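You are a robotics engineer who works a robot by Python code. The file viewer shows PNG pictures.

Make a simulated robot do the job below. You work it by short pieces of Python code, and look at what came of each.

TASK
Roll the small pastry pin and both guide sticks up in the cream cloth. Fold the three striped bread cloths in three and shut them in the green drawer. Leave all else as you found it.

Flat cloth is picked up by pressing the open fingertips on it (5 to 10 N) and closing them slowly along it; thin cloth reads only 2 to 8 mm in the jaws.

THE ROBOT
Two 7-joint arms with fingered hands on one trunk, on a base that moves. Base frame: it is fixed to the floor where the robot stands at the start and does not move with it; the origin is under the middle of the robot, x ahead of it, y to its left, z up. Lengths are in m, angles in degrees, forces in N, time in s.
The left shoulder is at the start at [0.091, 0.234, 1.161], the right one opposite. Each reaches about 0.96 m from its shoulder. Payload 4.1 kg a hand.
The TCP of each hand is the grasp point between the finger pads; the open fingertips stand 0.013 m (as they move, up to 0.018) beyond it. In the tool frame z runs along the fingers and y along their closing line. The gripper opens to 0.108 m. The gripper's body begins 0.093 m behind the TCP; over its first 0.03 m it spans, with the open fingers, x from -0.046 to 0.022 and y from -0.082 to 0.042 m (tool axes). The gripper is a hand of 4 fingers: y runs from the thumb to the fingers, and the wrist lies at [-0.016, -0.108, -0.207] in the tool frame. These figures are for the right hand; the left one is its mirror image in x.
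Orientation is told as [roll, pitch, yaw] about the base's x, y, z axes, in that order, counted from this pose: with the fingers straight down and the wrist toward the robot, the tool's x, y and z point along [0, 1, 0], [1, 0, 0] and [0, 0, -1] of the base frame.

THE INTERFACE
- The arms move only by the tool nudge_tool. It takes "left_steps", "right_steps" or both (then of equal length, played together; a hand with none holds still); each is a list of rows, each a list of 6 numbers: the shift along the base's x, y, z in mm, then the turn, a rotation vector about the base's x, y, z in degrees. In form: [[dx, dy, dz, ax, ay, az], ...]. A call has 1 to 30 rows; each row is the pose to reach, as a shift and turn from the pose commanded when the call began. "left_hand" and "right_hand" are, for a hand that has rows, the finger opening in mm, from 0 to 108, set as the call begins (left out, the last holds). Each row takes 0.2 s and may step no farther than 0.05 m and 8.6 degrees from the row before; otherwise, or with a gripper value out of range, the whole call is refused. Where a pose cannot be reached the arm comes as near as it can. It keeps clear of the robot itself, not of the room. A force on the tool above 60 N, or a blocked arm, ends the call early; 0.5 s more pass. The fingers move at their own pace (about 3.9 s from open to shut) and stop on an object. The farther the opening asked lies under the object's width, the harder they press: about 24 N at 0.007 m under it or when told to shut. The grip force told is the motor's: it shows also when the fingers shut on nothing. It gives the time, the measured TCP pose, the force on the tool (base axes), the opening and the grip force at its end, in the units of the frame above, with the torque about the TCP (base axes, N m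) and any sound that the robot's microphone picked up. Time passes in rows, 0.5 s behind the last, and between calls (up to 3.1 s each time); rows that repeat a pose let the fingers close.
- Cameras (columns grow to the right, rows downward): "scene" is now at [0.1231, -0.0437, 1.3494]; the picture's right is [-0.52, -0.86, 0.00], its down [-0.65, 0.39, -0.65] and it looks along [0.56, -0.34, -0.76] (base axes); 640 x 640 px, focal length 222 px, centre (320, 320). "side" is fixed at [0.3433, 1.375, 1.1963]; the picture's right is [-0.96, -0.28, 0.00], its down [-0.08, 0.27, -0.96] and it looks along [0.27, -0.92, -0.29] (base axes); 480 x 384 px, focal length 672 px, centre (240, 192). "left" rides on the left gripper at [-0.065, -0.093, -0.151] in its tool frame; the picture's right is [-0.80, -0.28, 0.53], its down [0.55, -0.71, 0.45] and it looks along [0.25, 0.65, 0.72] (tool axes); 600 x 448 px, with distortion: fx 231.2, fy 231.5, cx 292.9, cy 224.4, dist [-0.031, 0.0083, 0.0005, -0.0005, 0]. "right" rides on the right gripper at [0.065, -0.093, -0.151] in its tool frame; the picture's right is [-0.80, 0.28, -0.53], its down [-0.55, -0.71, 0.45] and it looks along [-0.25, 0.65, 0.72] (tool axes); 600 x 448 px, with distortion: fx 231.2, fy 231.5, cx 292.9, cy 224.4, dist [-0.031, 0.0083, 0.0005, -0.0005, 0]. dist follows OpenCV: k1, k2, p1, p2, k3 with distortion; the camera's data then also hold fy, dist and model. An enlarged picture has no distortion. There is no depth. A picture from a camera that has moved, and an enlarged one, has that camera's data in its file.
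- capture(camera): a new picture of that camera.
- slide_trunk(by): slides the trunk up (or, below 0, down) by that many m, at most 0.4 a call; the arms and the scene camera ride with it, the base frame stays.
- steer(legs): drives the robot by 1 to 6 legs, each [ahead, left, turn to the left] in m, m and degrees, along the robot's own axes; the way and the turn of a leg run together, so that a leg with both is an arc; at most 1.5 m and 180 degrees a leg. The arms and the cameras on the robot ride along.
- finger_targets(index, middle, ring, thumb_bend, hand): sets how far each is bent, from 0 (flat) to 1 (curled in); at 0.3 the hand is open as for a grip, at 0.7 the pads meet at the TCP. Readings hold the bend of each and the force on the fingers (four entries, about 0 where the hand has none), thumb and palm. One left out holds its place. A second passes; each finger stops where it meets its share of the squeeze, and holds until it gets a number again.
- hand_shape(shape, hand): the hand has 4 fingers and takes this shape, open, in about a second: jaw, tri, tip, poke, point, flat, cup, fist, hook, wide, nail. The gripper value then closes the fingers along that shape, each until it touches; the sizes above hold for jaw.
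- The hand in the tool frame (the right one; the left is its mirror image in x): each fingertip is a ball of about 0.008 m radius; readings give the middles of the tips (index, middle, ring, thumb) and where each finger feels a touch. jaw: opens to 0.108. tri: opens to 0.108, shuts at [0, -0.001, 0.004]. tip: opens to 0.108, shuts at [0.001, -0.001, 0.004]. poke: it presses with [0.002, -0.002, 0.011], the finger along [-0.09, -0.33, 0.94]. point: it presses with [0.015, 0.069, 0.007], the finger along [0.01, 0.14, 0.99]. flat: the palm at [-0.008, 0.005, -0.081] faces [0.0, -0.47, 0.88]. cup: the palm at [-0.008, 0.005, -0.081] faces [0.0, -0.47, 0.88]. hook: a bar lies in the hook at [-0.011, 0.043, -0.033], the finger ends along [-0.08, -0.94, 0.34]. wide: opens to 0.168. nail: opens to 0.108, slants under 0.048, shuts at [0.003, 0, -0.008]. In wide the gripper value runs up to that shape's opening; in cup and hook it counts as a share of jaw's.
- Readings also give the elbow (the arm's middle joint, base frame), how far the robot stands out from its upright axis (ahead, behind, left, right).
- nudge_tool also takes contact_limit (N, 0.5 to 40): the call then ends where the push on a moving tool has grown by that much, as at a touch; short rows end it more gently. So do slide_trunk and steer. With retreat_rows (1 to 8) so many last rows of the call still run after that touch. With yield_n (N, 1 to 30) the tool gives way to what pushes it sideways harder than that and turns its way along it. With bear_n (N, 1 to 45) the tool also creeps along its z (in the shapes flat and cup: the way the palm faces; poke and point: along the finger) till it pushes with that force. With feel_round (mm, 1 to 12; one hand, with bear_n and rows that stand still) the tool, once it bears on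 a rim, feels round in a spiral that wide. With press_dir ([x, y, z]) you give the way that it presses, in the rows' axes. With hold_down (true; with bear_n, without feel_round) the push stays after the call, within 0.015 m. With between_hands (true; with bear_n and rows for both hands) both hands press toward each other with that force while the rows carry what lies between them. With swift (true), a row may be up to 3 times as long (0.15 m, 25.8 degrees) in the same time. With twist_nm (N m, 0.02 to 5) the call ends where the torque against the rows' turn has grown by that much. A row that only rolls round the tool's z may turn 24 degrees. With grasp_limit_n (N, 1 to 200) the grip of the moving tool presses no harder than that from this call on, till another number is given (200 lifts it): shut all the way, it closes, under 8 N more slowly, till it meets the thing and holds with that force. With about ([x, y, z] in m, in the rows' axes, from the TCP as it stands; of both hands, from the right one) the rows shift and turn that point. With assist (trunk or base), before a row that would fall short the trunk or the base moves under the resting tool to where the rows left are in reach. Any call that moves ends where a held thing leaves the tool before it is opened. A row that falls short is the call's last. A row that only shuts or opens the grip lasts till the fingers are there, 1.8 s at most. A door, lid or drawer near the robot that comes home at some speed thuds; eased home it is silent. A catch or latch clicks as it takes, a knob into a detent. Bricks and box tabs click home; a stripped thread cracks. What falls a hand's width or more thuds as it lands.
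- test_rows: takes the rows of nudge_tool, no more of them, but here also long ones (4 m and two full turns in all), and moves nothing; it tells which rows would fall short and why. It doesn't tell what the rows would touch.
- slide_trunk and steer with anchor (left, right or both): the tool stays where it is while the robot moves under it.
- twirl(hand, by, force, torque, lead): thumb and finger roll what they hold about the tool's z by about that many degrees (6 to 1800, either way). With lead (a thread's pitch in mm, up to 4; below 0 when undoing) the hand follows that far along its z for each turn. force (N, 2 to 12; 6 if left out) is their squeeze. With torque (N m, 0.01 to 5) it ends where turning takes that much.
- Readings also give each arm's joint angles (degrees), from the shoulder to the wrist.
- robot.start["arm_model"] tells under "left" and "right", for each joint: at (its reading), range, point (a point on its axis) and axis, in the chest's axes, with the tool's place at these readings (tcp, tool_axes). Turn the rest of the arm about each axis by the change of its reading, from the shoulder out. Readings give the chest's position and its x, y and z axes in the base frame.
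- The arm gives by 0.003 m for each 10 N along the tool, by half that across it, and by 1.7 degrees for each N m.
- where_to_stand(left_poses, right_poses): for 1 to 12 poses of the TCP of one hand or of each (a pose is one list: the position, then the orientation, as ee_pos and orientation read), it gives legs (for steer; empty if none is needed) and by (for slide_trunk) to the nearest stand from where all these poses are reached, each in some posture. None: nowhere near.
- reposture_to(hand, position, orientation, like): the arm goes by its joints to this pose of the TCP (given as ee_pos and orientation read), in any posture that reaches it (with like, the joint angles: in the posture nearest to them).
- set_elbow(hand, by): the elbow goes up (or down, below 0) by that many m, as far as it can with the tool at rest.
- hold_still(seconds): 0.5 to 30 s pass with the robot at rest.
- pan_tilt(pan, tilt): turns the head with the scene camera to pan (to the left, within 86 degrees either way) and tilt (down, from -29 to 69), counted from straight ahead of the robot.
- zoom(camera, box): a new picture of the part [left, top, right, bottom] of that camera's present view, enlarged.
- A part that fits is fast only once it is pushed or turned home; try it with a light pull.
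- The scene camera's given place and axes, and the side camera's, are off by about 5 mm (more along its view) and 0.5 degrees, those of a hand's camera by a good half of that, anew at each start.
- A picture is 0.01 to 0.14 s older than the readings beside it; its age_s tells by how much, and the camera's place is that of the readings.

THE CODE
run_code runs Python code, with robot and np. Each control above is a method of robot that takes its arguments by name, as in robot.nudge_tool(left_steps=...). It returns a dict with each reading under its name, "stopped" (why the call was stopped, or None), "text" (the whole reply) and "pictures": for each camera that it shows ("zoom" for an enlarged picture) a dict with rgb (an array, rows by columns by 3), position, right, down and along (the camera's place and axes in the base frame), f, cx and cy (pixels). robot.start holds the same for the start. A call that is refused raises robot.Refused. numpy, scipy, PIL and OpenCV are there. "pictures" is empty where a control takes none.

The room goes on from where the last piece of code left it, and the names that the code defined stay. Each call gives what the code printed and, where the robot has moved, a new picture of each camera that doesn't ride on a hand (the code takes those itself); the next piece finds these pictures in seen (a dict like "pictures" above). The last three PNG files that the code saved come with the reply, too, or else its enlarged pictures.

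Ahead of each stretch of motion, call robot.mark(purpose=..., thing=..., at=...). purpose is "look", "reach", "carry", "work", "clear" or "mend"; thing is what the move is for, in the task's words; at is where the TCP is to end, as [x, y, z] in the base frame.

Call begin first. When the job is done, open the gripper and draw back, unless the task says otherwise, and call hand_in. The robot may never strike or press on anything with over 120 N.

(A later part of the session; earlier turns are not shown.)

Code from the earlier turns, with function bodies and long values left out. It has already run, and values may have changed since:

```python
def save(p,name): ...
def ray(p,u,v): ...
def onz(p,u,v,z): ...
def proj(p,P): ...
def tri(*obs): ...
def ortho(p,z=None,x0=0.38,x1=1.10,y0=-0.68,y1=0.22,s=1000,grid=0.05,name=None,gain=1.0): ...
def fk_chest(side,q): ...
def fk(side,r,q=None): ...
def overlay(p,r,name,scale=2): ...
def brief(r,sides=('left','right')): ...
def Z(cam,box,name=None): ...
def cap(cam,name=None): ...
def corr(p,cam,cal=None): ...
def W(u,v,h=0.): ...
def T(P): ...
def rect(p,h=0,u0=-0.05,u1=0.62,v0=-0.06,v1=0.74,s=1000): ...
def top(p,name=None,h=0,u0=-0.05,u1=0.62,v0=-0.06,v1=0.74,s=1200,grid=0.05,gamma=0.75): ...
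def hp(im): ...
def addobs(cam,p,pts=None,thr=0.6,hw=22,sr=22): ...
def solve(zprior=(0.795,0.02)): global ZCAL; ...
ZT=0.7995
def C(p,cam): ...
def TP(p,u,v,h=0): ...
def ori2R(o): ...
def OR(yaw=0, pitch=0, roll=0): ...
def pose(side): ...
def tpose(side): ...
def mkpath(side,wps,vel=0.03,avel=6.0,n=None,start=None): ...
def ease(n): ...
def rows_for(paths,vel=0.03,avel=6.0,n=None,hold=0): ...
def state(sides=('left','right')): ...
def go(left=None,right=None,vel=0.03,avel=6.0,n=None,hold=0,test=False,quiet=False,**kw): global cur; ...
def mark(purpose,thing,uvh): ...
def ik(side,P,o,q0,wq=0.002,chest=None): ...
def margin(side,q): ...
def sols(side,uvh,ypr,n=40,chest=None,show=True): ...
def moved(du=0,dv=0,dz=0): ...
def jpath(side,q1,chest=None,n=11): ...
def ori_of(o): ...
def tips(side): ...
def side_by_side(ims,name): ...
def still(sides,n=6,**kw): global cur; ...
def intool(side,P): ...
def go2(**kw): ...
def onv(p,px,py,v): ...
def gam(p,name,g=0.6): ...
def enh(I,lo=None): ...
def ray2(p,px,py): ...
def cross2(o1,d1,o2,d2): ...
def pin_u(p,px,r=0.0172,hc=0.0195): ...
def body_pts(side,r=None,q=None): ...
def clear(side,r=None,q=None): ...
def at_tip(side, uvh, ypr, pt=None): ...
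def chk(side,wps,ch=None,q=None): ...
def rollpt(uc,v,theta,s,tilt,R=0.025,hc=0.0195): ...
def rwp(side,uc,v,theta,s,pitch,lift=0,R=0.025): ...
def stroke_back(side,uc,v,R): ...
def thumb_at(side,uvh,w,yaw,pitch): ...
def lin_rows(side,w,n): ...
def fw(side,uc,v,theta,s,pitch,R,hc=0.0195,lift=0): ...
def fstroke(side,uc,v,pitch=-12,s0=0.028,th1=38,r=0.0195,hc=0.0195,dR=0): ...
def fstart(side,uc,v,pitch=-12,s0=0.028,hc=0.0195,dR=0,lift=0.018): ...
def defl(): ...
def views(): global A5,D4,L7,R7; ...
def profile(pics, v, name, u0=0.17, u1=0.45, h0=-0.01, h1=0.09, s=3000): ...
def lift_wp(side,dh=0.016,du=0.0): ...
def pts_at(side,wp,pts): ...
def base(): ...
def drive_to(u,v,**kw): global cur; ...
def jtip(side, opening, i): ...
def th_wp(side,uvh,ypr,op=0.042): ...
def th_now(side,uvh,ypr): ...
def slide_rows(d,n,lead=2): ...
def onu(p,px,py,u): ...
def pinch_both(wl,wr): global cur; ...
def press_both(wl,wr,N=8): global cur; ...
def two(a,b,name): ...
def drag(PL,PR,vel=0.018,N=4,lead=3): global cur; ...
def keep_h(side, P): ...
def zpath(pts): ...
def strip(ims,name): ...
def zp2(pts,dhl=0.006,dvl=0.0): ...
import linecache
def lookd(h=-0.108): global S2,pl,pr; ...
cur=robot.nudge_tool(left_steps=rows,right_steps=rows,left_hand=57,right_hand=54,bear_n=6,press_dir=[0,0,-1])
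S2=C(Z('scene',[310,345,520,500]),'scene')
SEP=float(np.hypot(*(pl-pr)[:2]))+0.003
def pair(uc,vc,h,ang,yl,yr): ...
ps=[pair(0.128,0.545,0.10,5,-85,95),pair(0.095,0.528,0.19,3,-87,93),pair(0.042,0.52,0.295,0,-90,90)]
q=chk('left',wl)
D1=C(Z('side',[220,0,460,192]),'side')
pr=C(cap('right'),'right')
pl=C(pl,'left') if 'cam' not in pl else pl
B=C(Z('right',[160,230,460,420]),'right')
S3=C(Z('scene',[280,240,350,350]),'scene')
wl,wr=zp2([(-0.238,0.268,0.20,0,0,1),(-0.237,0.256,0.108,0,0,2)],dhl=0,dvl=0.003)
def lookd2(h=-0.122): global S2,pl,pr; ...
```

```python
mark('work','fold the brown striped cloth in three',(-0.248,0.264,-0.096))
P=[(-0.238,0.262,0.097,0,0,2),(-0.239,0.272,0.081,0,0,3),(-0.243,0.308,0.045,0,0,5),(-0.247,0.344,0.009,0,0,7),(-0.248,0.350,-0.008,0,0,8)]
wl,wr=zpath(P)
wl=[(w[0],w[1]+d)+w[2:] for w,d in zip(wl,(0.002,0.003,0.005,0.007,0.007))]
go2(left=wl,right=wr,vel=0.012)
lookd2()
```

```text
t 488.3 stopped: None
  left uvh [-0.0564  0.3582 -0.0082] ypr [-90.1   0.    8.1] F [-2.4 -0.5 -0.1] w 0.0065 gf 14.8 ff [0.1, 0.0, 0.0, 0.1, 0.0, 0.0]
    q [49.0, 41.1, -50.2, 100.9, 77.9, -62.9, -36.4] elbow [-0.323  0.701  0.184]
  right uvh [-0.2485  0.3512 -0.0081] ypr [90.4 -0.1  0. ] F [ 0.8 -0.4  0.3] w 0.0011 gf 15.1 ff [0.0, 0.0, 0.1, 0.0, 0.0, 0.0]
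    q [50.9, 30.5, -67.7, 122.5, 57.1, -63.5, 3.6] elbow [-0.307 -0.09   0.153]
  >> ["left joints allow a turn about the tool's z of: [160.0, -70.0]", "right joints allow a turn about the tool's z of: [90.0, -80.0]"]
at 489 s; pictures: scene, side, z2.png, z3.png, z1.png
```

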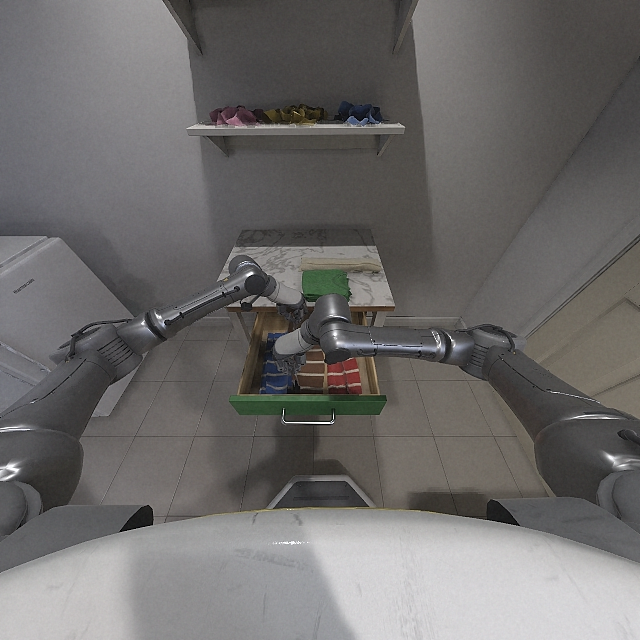

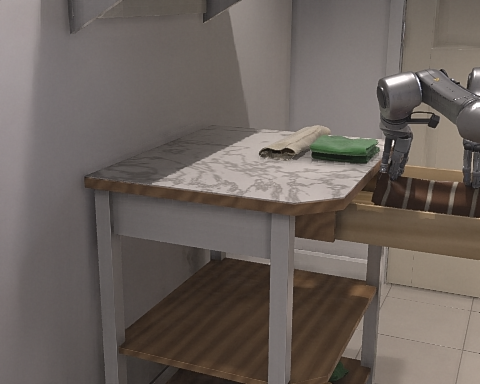

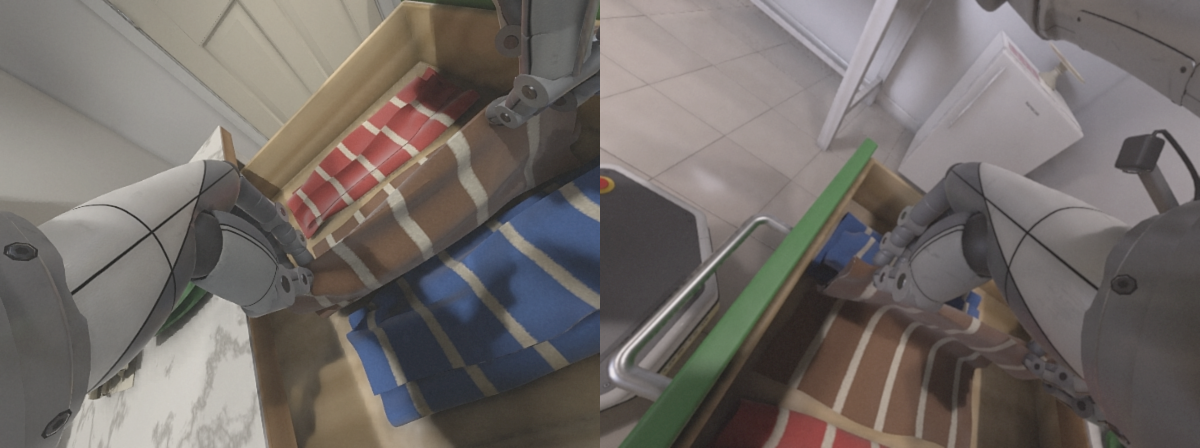

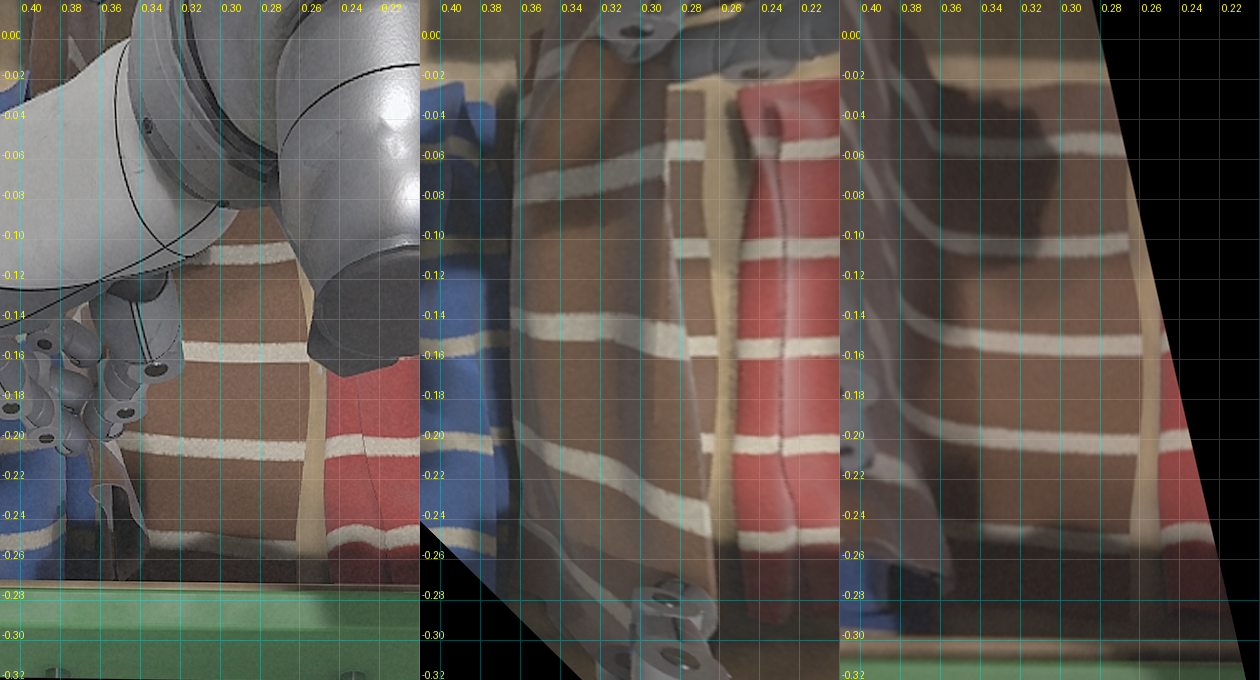

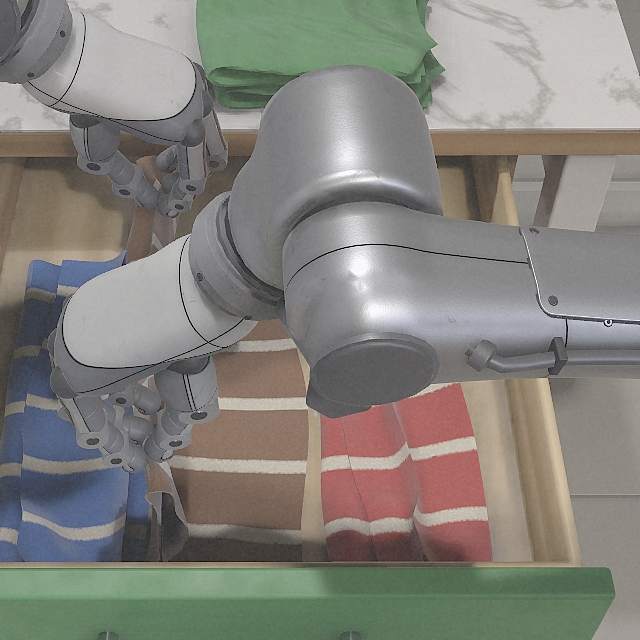

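```python
P=[(-0.249,0.348,-0.020,1,-1,8),(-0.250,0.322,-0.044,5,-5,9),(-0.251,0.292,-0.069,10,-10,9),(-0.251,0.274,-0.083,13,-13,9)]
wl,wr=zpath(P)
wl=[(w[0],w[1]+d,w[2]+e)+w[3:] for w,d,e in zip(wl,(0.008,0.007,0.004,0.002),(0,-0.001,-0.001,0))]
chk('left',wl);chk('right',wr)
go2(left=wl,right=wr,vel=0.011)
lookd2(-0.116)
```

```text
[-5.70e-02  3.56e-01 -2.00e-02 -9.00e+01  1.00e+00  8.00e+00] err 0.00 [ 49.  40. -51.  99.  77. -63. -37.] m 45.0 elb [-0.32  0.7   0.18] left | wrist low [-0.01  0.45  0.15]
[-5.80e-02  3.29e-01 -4.50e-02 -9.00e+01  5.00e+00  9.00e+00] err 0.00 [ 50.  35. -55.  97.  70. -63. -33.] m 47.0 elb [-0.31  0.67  0.17] left | wrist low [-0.01  0.41  0.13]
[-5.90e-02  2.96e-01 -7.00e-02 -9.00e+01  1.00e+01  9.00e+00] err 0.00 [ 52.  29. -60.  93.  64. -65. -29.] m 50.0 elb [-0.3   0.63  0.16] left | wrist low [-0.02  0.37  0.1 ]
[-5.90e-02  2.76e-01 -8.30e-02 -9.00e+01  1.30e+01  9.00e+00] err 0.00 [ 53.  26. -62.  89.  61. -66. -28.] m 49.0 elb [-0.29  0.6   0.16] left | wrist low [-0.02  0.34  0.1 ]
[-2.49e-01  3.48e-01 -2.00e-02  9.00e+01 -1.00e+00  0.00e+00] err 0.00 [ 49.  31. -68. 122.  56. -61.   2.] m 22.0 elb [-0.31 -0.09  0.15] right
[-2.50e-01  3.22e-01 -4.40e-02  9.00e+01 -5.00e+00  0.00e+00] err 0.00 [ 44.  36. -68. 122.  57. -55.  -4.] m 22.0 elb [-0.34 -0.13  0.13] right
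[-2.51e-01  2.92e-01 -6.90e-02  9.00e+01 -1.00e+01  0.00e+00] err 0.00 [ 39.  41. -67. 122.  60. -47. -12.] m 22.0 elb [-0.37 -0.16  0.13] right
[-2.51e-01  2.74e-01 -8.30e-02  9.00e+01 -1.30e+01  0.00e+00] err 0.00 [ 37.  44. -67. 121.  64. -41. -18.] m 23.0 elb [-0.39 -0.18  0.13] right
t 491.6 stopped: None
  left uvh [-0.0593  0.2752 -0.0831] ypr [-89.9  12.8   8.9] F [-2.3 -0.8 -0.2] w 0.0065 gf 14.8 ff [0.1, 0.1, 0.0, 0.0, 0.1, 0.0]
    q [53.1, 26.2, -62.2, 90.1, 61.3, -65.7, -27.2] elbow [-0.292  0.604  0.158]
  right uvh [-0.2506  0.273  -0.0831] ypr [ 89.7 -12.9   0.1] F [ 0.2 -0.1  0.9] w 0.0 gf 14.9 ff [0.0, 0.0, 0.0, 0.0, 0.1, 0.0]
    q [36.7, 43.4, -66.9, 121.4, 62.3, -41.8, -16.8] elbow [-0.39  -0.185  0.13 ]
  >> ["left joints allow a turn about the tool's z of: [90.0, -70.0]", "right joints allow a turn about the tool's z of: [120.0, -80.0]"]
at 492 s; pictures: scene, side, z2.png, z3.png, z1.png
```

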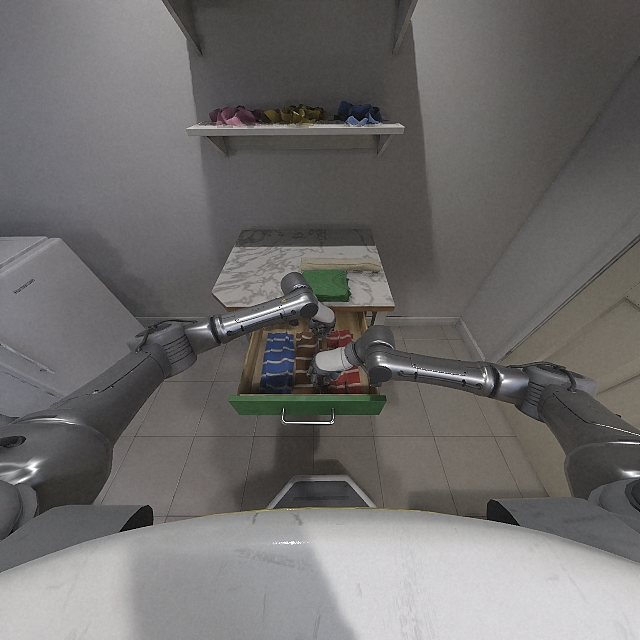

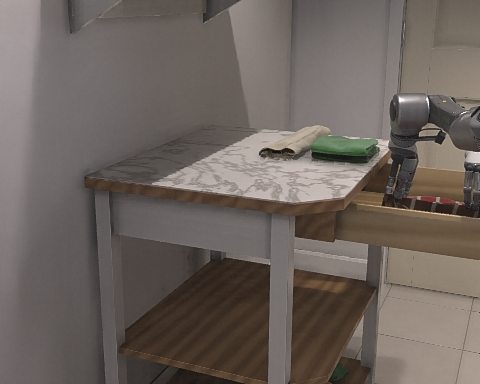

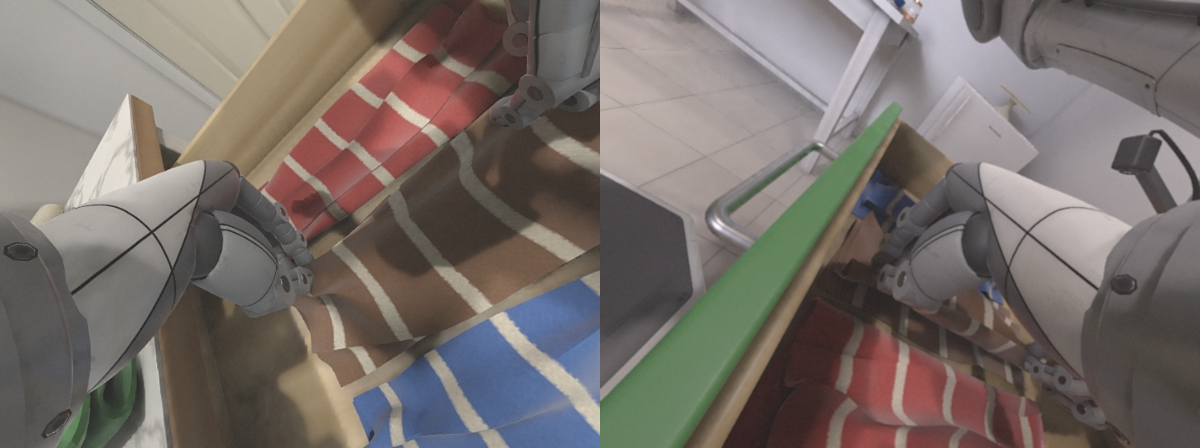

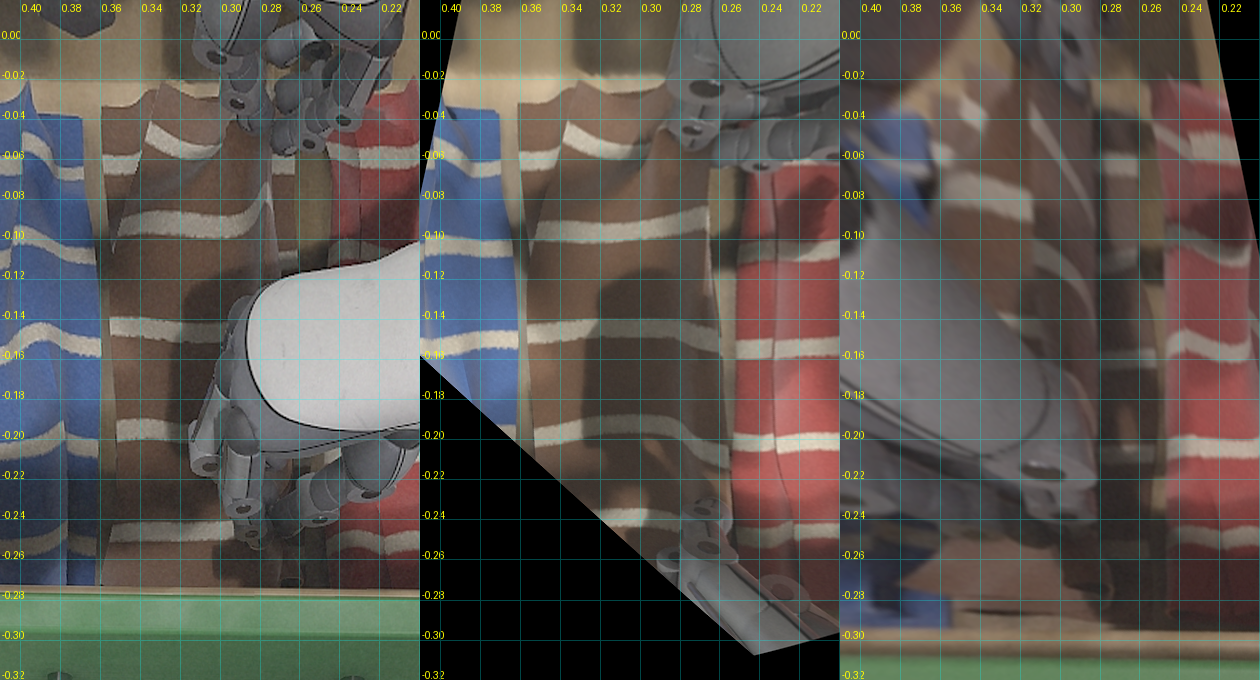

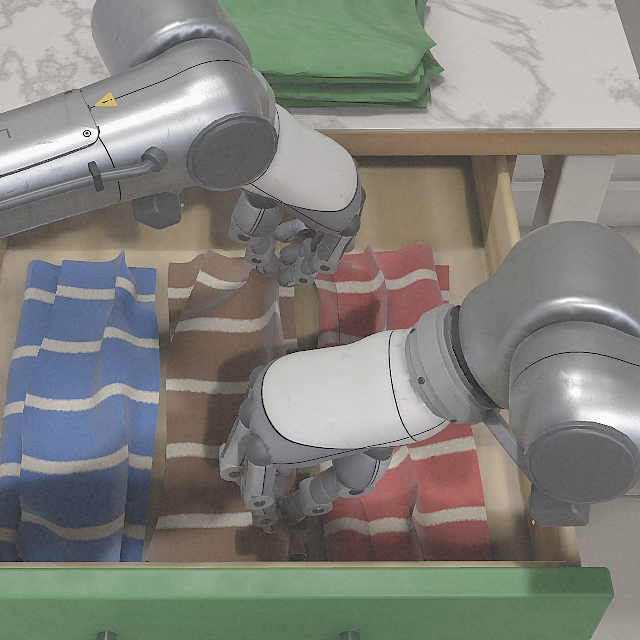

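```python
wl,wr=zp2([(-0.251,0.259,-0.094,15,-15,9)],dhl=0,dvl=0.003)
go2(left=wl,right=wr,vel=0.008)
mark('clear','the folded brown striped cloth',(-0.25,0.22,0.03))
still(['left','right'],n=1,left_hand=20,right_hand=20)
wl=[(-0.060,0.259,-0.062,-90,13,9),(-0.068,0.285,0.0,-86,7,5),(-0.085,0.36,0.06,-75,0,0)]
wr=[(-0.251,0.254,-0.062,90,-13,0),(-0.254,0.235,0.0,84,-10,0),(-0.275,0.205,0.045,68,-12,0)]
chk('left',wl);chk('right',wr)
go2(left=wl,right=wr,vel=0.022)
S2=C(Z('scene',[232,290,392,430]),'scene');gam(S2,'z1.png')
pl=C(cap('left'),'left');pr=C(cap('right'),'right');two(pl,pr,'z2.png')
top(S2,'z3.png',h=-0.116,u0=-0.33,u1=0.02,v0=0.09,v1=0.52,s=2200,grid=0.02)
```

```text
t 492.9 stopped: None
  left uvh [-0.0587  0.2614 -0.0933] ypr [-89.9  15.2   8.9] F [-1.6 -0.2  0.4] w 0.0065 gf 15.1 ff [0.0, 0.0, 0.1, 0.0, 0.1, 0.0]
    q [54.2, 23.3, -63.9, 87.0, 59.7, -66.5, -26.2] elbow [-0.287  0.584  0.156]
  right uvh [-0.2508  0.2586 -0.0935] ypr [ 90.2 -14.8   0.1] F [1.4 2.1 0.5] w 0.0 gf 15.3 ff [0.1, 0.1, 0.1, 0.1, 0.0, 0.0]
    q [35.9, 45.6, -67.2, 120.4, 67.0, -38.1, -22.6] elbow [-0.397 -0.197  0.135]
  >> ["left joints allow a turn about the tool's z of: [80.0, -70.0]", "right joints allow a turn about the tool's z of: [120.0, -80.0]"]
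t 494.0 stopped: None
  left uvh [-0.0585  0.2616 -0.0935] ypr [-89.9  15.1   9. ] F [-0.2 -0.   0.3] w 0.0193 gf 0.1 ff [0.0, 0.0, 0.0, 0.0, 0.0, 0.0]
    q [54.2, 23.3, -63.9, 87.0, 59.7, -66.4, -26.2] elbow [-0.287  0.584  0.156]
  right uvh [-0.2511  0.2586 -0.0935] ypr [ 90.2 -14.7   0.1] F [-0.3  2.1  0.9] w 0.0191 gf 0.1 ff [0.1, 0.0, 0.1, 0.0, 0.1, 0.1]
    q [35.9, 45.6, -67.2, 120.5, 66.9, -38.2, -22.5] elbow [-0.397 -0.197  0.135]
[-6.00e-02  2.59e-01 -6.20e-02 -9.00e+01  1.30e+01  9.00e+00] err 0.00 [ 55.  25. -62.  90.  62. -68. -26.] m 47.0 elb [-0.28  0.59  0.17] left | wrist low [-0.02  0.32  0.12]
[-6.80e-02  2.85e-01  0.00e+00 -8.60e+01  7.00e+00  5.00e+00] err 0.00 [ 55.  31. -55.  98.  69. -70. -21.] m 45.0 elb [-0.29  0.64  0.18] left | wrist low [-0.02  0.37  0.17]
[-8.5e-02  3.6e-01  6.0e-02 -7.5e+01  0.0e+00  0.0e+00] err 0.00 [ 49.  43. -44. 110.  75. -70. -12.] m 34.0 elb [-0.32  0.72  0.2 ] left
[-2.51e-01  2.54e-01 -6.20e-02  9.00e+01 -1.30e+01  0.00e+00] err 0.00 [ 38.  47. -66. 124.  66. -42. -18.] m 20.0 elb [-0.39 -0.2   0.15] right
[ -0.254   0.235   0.     84.    -10.      0.   ] err 0.00 [ 39.  51. -61. 133.  60. -49.  -3.] m 11.0 elb [-0.39 -0.22  0.17] right
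[-2.75e-01  2.05e-01  4.50e-02  6.80e+01 -1.20e+01  0.00e+00] err 0.03 [ 47.  65. -78. 144.  30. -39.  36.] m 0.0 elb [-0.4  -0.27  0.25] right
t 497.4 stopped: None
  left uvh [-0.0842  0.3604  0.0592] ypr [-75.2   0.5   0.1] F [-0.1 -0.5 -0.7] w 0.0193 gf 0.1 ff [0.0, 0.0, 0.0, 0.0, 0.0, 0.0]
    q [49.8, 44.1, -45.0, 110.4, 75.8, -69.6, -11.3] elbow [-0.325  0.718  0.2  ]
  right uvh [-0.2751  0.2056  0.0448] ypr [ 67.9 -12.   -0.2] F [0.  0.6 0. ] w 0.0202 gf 0.0 ff [0.0, 0.0, 0.0, 0.0, 0.0, 0.0]
    q [55.0, 66.3, -88.0, 143.7, 21.3, -35.3, 46.1] elbow [-0.382 -0.267  0.286]
  >> ["left joints allow a turn about the tool's z of: [170.0, -100.0]", "right joints allow a turn about the tool's z of: [10.0, -50.0]"]
at 497 s; pictures: scene, side, z1.png, z2.png, z3.png
```

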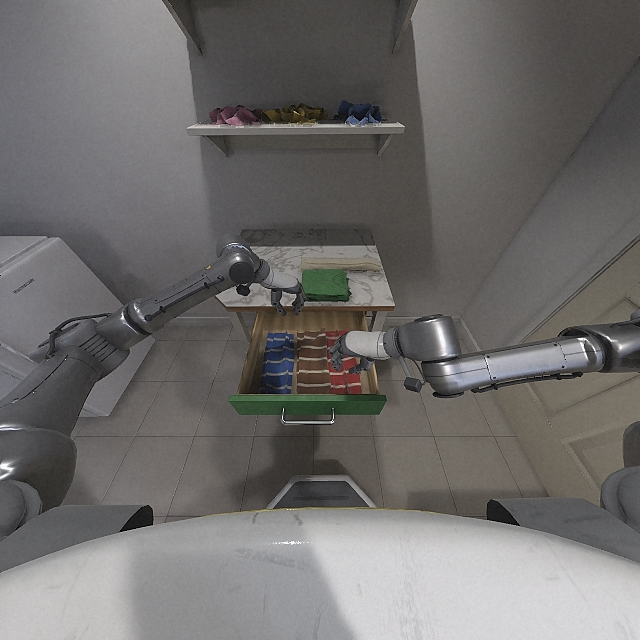

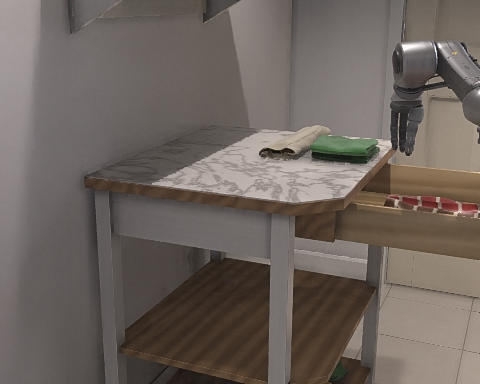

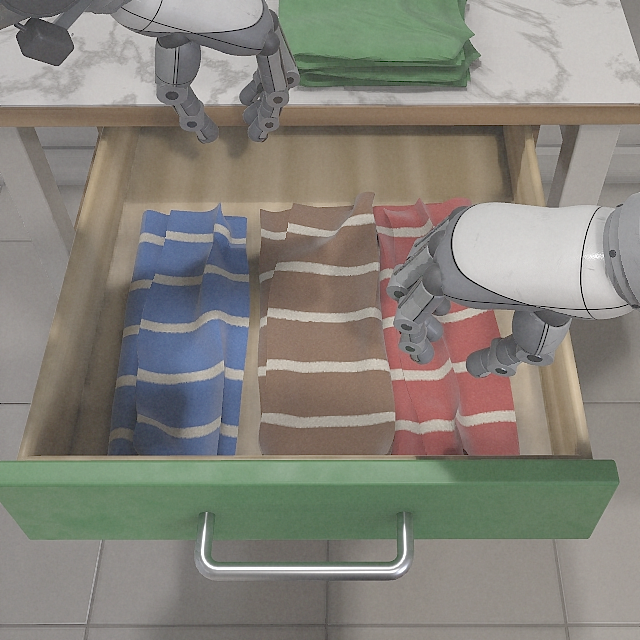

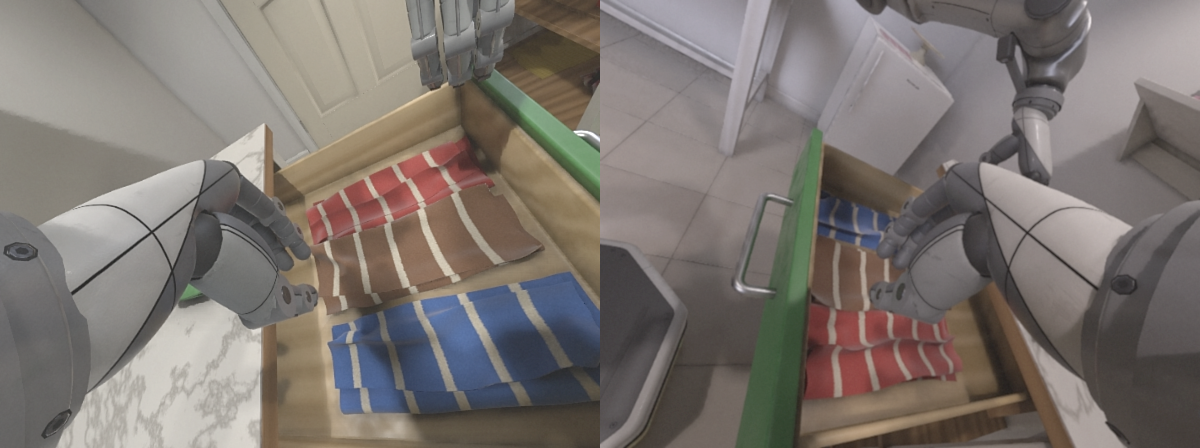

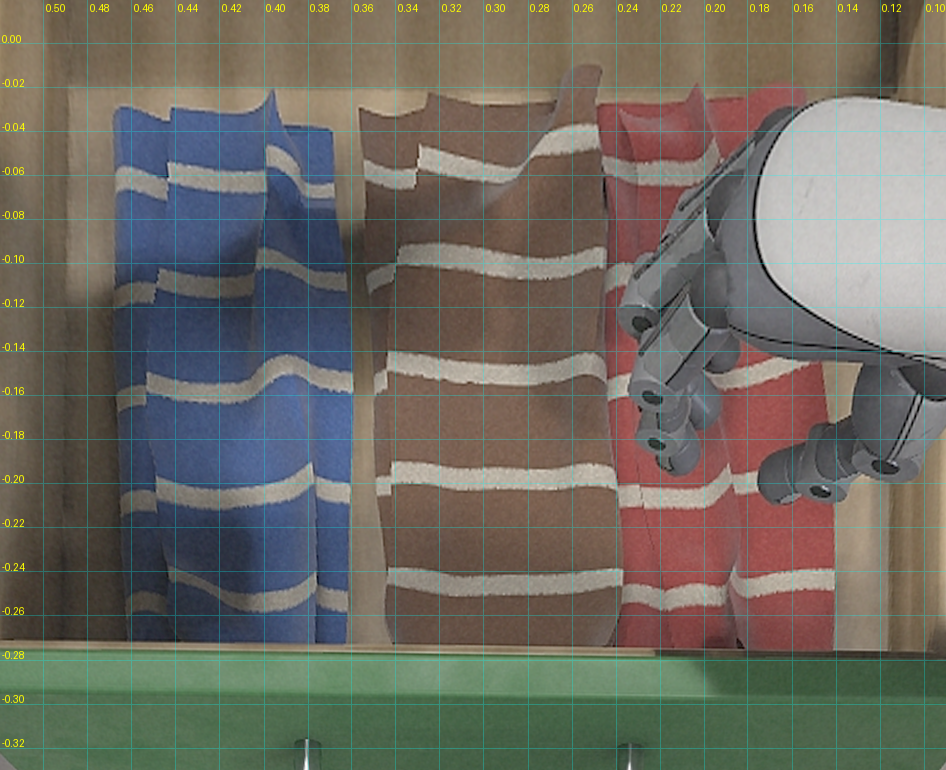

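```python
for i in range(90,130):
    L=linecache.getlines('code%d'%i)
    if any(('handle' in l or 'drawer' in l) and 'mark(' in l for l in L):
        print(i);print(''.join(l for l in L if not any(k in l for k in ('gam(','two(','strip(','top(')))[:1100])
Hs=C(Z('scene',[270,385,350,440]),'scene');Hr=C(Z('right',[100,170,230,320]),'right')
two(Hs,Hr,'z1.png') if Hs['rgb'].shape==Hr['rgb'].shape else (gam(Hs,'z1.png'),gam(Hr,'z2.png'))
```

```text
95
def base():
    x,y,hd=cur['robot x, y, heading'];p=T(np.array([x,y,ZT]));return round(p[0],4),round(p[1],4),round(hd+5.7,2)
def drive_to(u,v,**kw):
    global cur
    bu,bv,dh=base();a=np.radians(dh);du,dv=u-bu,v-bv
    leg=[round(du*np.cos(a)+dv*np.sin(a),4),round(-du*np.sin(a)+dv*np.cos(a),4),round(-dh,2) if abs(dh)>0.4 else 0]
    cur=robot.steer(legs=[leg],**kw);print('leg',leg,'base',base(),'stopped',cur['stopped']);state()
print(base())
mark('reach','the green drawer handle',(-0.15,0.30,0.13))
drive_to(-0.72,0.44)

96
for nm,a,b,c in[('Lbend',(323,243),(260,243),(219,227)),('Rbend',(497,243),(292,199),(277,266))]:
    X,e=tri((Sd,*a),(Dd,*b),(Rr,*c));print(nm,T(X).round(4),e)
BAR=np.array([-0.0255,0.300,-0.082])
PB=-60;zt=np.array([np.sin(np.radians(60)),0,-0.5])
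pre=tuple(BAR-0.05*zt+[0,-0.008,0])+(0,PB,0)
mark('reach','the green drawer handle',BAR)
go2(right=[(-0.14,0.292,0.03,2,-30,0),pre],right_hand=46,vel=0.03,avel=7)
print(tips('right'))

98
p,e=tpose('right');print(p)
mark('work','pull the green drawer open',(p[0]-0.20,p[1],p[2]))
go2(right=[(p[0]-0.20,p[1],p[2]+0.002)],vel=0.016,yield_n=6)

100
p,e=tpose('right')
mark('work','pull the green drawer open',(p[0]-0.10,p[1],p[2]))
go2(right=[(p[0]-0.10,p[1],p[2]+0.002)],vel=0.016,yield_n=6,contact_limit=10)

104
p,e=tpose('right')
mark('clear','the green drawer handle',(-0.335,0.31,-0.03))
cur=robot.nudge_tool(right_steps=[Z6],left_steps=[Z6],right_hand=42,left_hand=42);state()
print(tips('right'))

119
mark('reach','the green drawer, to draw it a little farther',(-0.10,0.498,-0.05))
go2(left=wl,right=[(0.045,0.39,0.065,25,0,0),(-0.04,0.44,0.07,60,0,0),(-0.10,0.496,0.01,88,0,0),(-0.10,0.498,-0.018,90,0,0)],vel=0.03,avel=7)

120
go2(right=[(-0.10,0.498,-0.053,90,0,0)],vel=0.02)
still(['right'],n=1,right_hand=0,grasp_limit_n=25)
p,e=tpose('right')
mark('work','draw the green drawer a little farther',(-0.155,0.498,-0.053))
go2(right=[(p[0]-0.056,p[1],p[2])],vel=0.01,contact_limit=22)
at 497 s; pictures: z1.png, z2.png
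```

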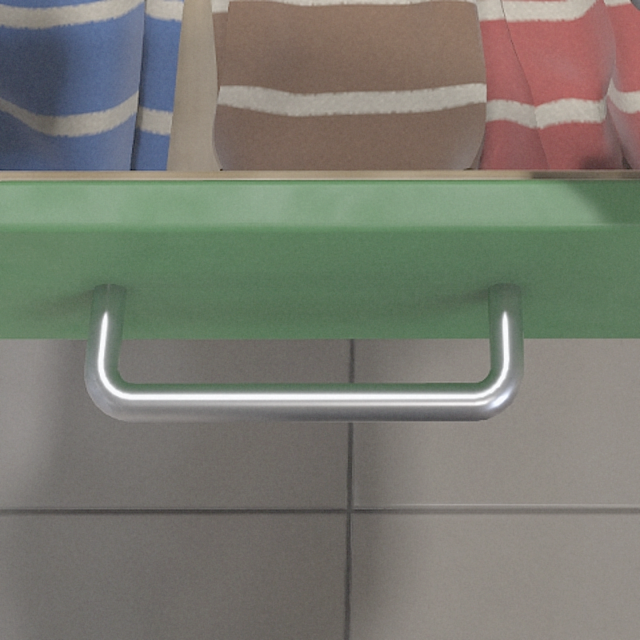

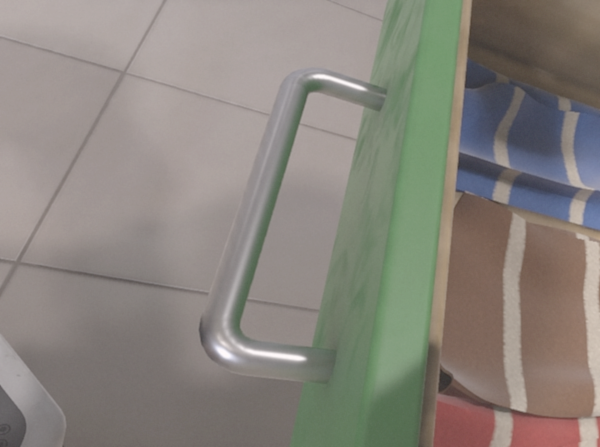

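```python
for nm,a,b in[('Lbend',(111,394),(301,82)),('Rbend',(497,394),(224,344)),('Lfoot',(108,290),(383,99)),('Rfoot',(505,290),(331,365))]:
    X,e=tri((Hs,*a),(Hr,*b));print(nm,T(X).round(4),e)
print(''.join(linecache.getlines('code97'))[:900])
bu,bv,_=base()
BAR=np.array([-0.372,0.302,-0.082]);zt=np.array([np.sin(np.radians(60)),0,-0.5])
G=BAR+[0.010,0.005,-0.005]
for B0 in[(-0.80,0.40),(-0.85,0.36),(-0.80,0.48),(-0.88,0.42)]:
    ch=moved(B0[0]-bu,B0[1]-bv,0);print(B0)
    du,dv=B0[0]-bu,B0[1]-bv
    chk('right',[(-0.275+du,0.205+dv,0.045,68,-12,0),(-0.405,0.31,0.02,35,-35,0),tuple(G-0.055*zt)+(0,-60,0),tuple(G)+(0,-60,0),tuple(G+[0.17,0,0])+(0,-60,0),tuple(G+[0.35,0,0])+(0,-60,0)],ch)
```

```text
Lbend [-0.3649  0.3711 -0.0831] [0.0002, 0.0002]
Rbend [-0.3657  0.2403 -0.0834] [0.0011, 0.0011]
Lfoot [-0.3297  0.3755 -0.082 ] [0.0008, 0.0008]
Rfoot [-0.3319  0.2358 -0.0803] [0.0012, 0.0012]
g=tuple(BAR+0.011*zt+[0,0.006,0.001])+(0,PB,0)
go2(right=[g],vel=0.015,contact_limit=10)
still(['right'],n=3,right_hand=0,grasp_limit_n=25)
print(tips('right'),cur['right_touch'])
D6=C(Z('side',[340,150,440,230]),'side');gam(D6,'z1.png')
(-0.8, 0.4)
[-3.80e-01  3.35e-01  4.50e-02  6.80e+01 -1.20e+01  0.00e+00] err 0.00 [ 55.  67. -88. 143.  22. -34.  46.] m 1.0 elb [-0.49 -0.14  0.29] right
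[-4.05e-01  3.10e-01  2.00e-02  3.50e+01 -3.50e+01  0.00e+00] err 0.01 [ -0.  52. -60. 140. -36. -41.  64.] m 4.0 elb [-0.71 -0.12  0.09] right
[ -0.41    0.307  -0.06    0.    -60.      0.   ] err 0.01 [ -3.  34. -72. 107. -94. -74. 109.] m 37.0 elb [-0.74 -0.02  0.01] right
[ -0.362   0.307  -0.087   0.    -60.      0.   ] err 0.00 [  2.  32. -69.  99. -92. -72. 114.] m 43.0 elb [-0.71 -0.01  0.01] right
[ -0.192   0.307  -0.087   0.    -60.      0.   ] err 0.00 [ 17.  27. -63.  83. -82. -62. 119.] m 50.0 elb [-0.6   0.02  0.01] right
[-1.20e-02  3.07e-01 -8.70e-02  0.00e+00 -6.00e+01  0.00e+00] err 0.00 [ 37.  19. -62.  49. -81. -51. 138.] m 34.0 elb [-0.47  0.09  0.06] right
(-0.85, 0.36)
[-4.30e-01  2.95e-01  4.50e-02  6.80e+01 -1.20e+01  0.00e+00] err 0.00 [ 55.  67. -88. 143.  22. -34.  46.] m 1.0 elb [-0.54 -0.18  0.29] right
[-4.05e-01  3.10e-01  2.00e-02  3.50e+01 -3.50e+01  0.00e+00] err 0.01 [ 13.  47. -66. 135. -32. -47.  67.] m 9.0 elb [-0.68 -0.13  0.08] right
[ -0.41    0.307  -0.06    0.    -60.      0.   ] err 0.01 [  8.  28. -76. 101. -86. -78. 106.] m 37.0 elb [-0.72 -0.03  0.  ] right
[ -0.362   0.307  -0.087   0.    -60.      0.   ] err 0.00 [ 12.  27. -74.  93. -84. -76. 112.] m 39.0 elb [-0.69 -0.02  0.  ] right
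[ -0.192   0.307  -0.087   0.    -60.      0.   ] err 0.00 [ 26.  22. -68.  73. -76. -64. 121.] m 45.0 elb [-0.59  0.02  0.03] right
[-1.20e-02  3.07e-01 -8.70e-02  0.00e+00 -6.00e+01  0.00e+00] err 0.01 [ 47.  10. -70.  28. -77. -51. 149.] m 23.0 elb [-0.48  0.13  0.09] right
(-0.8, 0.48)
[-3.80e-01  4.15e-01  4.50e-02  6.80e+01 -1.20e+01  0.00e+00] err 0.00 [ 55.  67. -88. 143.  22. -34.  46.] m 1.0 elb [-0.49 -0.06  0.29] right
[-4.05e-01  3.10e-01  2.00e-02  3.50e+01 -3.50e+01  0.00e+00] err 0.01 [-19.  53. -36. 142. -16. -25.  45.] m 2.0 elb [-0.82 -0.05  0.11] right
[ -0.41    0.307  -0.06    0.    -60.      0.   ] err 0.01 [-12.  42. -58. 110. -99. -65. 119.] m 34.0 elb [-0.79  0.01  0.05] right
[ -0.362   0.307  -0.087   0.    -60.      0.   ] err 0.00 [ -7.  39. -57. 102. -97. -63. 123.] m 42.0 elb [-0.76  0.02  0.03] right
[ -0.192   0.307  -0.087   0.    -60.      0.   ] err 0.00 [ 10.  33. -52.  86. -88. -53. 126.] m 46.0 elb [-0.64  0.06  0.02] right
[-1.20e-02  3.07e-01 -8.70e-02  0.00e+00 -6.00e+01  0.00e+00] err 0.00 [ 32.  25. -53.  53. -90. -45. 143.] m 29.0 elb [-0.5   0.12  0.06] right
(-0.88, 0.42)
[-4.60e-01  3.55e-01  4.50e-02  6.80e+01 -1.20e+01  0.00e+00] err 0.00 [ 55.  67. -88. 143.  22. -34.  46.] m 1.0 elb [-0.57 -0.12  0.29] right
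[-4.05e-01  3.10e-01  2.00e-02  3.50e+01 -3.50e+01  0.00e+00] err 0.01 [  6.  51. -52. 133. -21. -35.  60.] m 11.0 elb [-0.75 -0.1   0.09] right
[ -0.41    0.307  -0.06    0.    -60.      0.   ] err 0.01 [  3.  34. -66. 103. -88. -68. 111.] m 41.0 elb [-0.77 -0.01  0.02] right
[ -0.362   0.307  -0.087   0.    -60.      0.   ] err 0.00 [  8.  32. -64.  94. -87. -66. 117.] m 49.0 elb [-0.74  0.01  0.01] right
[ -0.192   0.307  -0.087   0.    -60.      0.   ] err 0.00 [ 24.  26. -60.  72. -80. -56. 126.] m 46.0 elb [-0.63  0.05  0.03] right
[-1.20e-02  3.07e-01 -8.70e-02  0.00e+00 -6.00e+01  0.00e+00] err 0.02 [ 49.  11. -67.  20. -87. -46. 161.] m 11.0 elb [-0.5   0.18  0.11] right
at 497 s; pictures: none, as the robot has not moved
```

```python
print('start',T(np.array([0,0,ZT])).round(3));print([l for l in cur['text'].split('\n') if 'stands' in l])
BAR=np.array([-0.366,0.303,-0.083]);G=BAR+[0.0095,0.005,-0.0045]
for B0 in[(-0.76,0.42),(-0.78,0.40)]:
    ch=moved(B0[0]-bu,B0[1]-bv,0);print(B0)
    du,dv=B0[0]-bu,B0[1]-bv
    chk('right',[(-0.275+du,0.205+dv,0.045,68,-12,0),(-0.365,0.33,0.035,40,-35,0),(-0.395,0.31,-0.005,15,-52,0),tuple(G-0.055*zt)+(0,-60,0),tuple(G)+(0,-60,0),tuple(G+[0.17,0,0])+(0,-60,0),tuple(G+[0.345,0,0])+(0,-60,0)],ch)
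pl=C(cap('left'),'left');gam(pl,'z1.png');gam(C(cap('right'),'right'),'z2.png')
```

```text
start [-0.497  0.493  0.   ]
['stands out: [0.67, 0.29, 0.52, 0.62]']
(-0.76, 0.42)
[-3.40e-01  3.55e-01  4.50e-02  6.80e+01 -1.20e+01  0.00e+00] err 0.00 [ 55.  67. -88. 143.  22. -34.  46.] m 1.0 elb [-0.45 -0.12  0.29] right
[-3.65e-01  3.30e-01  3.50e-02  4.00e+01 -3.50e+01  0.00e+00] err 0.01 [  0.  54. -57. 142. -28. -37.  58.] m 2.0 elb [-0.67 -0.11  0.1 ] right
[-3.95e-01  3.10e-01 -5.00e-03  1.50e+01 -5.20e+01  0.00e+00] err 0.01 [ -9.  47. -65. 126. -87. -54. 103.] m 18.0 elb [-0.73 -0.07  0.07] right
[ -0.404   0.308  -0.06    0.    -60.      0.   ] err 0.00 [ -12.   35.  -66.  109. -101.  -70.  112.] m 35.0 elb [-0.76 -0.01  0.02] right
[ -0.356   0.308  -0.088   0.    -60.      0.   ] err 0.00 [ -7.  33. -64. 102. -99. -68. 116.] m 42.0 elb [-0.72  0.    0.01] right
[ -0.186   0.308  -0.088   0.    -60.      0.   ] err 0.00 [  9.  28. -57.  88. -88. -58. 119.] m 51.0 elb [-0.61  0.03  0.  ] right
[-1.20e-02  3.08e-01 -8.80e-02  0.00e+00 -6.00e+01  0.00e+00] err 0.00 [ 29.  21. -54.  60. -86. -49. 133.] m 39.0 elb [-0.48  0.09  0.04] right
(-0.78, 0.4)
[-3.60e-01  3.35e-01  4.50e-02  6.80e+01 -1.20e+01  0.00e+00] err 0.00 [ 55.  67. -88. 143.  22. -34.  46.] m 1.0 elb [-0.47 -0.14  0.29] right
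[-3.65e-01  3.30e-01  3.50e-02  4.00e+01 -3.50e+01  0.00e+00] err 0.01 [  7.  52. -61. 140. -27. -41.  61.] m 4.0 elb [-0.65 -0.12  0.09] right
[-3.95e-01  3.10e-01 -5.00e-03  1.50e+01 -5.20e+01  0.00e+00] err 0.01 [ -4.  43. -67. 124. -83. -56.  99.] m 20.0 elb [-0.73 -0.08  0.05] right
[ -0.404   0.308  -0.06    0.    -60.      0.   ] err 0.00 [ -7.  33. -68. 107. -98. -71. 110.] m 37.0 elb [-0.75 -0.02  0.01] right
[ -0.356   0.308  -0.088   0.    -60.      0.   ] err 0.00 [ -2.  31. -66. 100. -95. -69. 114.] m 44.0 elb [-0.71 -0.01  0.  ] right
[ -0.186   0.308  -0.088   0.    -60.      0.   ] err 0.00 [ 13.  26. -59.  84. -85. -60. 118.] m 49.0 elb [-0.6   0.03  0.01] right
[-1.20e-02  3.08e-01 -8.80e-02  0.00e+00 -6.00e+01  0.00e+00] err 0.00 [ 33.  19. -57.  54. -84. -50. 134.] m 38.0 elb [-0.47  0.09  0.05] right
at 497 s; pictures: z1.png, z2.png
```

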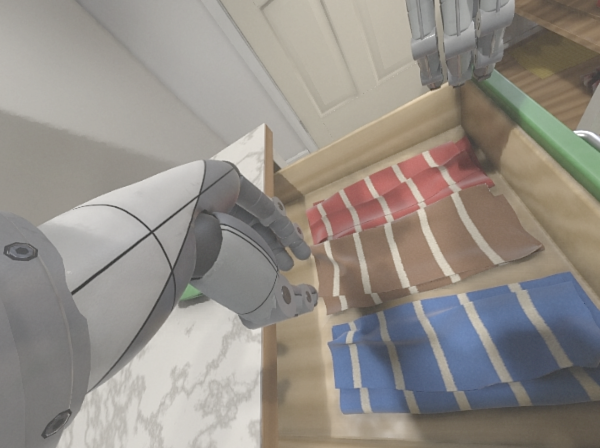

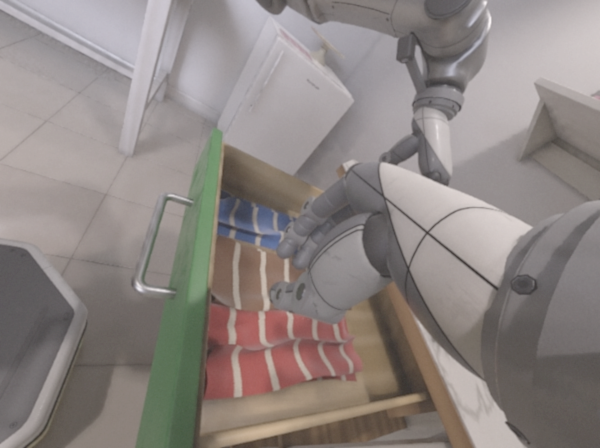

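```python
mark('reach','the green drawer handle',tuple(G))
drive_to(-0.77,0.42)
pre=tuple(G-0.055*zt+[0,-0.004,0])+(0,-60,0)
wr=[(-0.352,0.335,0.032,42,-33,0),(-0.392,0.312,-0.005,15,-52,0),pre]
wl=[(-0.19,0.545,0.085,-60,-8,0),(-0.225,0.585,0.105,-44,-18,0),(-0.25,0.61,0.115,-30,-25,0)]
chk('left',wl);chk('right',wr)
go2(left=wl,right=wr,vel=0.025,avel=7,right_hand=44,left_hand=44)
print(tips('right'))
Hs=C(Z('scene',[290,350,430,460]),'scene');Hr=C(cap('right'),'right');gam(Hs,'z1.png');gam(Hr,'z2.png')
```

```text
leg [np.float64(-0.0747), np.float64(0.1504), 0] base (np.float64(-0.7703), np.float64(0.423), -0.4) stopped None
t 499.5 stopped: None
  left uvh [-0.1591  0.5092  0.0587] ypr [-75.3   0.3  -0. ] F [-0.2 -1.1 -0.5] w 0.0193 gf 0.1 ff [0.1, 0.0, 0.0, 0.0, 0.0, 0.0]
    q [49.6, 44.3, -44.9, 110.5, 75.9, -69.4, -11.5] elbow [-0.4    0.868  0.198]
  right uvh [-0.3487  0.3544  0.0444] ypr [ 67.8 -12.   -0.2] F [-0.2 -1.1 -1.4] w 0.0202 gf 0.1 ff [0.1, 0.0, 0.0, 0.1, 0.1, 0.0]
    q [55.1, 66.2, -88.0, 143.5, 21.4, -35.2, 46.0] elbow [-0.458 -0.118  0.286]
[ -0.19    0.545   0.085 -60.     -8.      0.   ] err 0.00 [ 38.  50. -36. 124.  64. -65.   5.] m 20.0 elb [-0.46  0.92  0.17] left
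[ -0.225   0.585   0.105 -44.    -18.      0.   ] err 0.00 [ 21.  49. -25. 138.  46. -64.  19.] m 6.0 elb [-0.55  0.93  0.12] left
[ -0.25    0.61    0.115 -30.    -25.      0.   ] err 0.03 [ 17.  63. -38. 144.  15. -53.  51.] m 0.0 elb [-0.59  0.99  0.18] left
[-3.52e-01  3.35e-01  3.20e-02  4.20e+01 -3.30e+01  0.00e+00] err 0.01 [  8.  56. -60. 141. -22. -38.  60.] m 3.0 elb [-0.64 -0.11  0.11] right
[-3.92e-01  3.12e-01 -5.00e-03  1.50e+01 -5.20e+01  0.00e+00] err 0.01 [ -5.  47. -67. 125. -84. -56. 102.] m 19.0 elb [-0.72 -0.08  0.06] right
[ -0.404   0.304  -0.06    0.    -60.      0.   ] err 0.00 [ -8.  36. -68. 108. -99. -72. 112.] m 36.0 elb [-0.75 -0.02  0.02] right
t 503.5 stopped: None
  left uvh [-0.2506  0.61    0.1156] ypr [-30.  -24.9  -0.1] F [-2.  -1.5 -0.4] w 0.0414 gf 0.0 ff [0.0, 0.0, 0.0, 0.0, 0.0, 0.0]
    q [19.1, 67.3, -41.9, 143.9, 12.7, -50.2, 56.4] elbow [-0.583  0.999  0.201]
  right uvh [-0.4044  0.3035 -0.0594] ypr [  0.  -59.9  -0. ] F [-0.2  1.6 -1.5] w 0.0401 gf 0.0 ff [0.1, 0.1, 0.0, 0.0, 0.0, 0.0]
    q [-26.7, 25.0, -43.8, 109.4, -117.0, -47.3, 120.8] elbow [-0.862  0.051  0.021]
  >> ["left joints allow a turn about the tool's z of: [50.0, 0.0]", "right joints allow a turn about the tool's z of: [60.0, -190.0]"]
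[[-0.3851  0.3116 -0.0365]
 [-0.3869  0.2943 -0.0366]
 [-0.3878  0.2759 -0.034 ]
 [-0.4162  0.3002 -0.0873]]
at 504 s; pictures: scene, side, z1.png, z2.png
```

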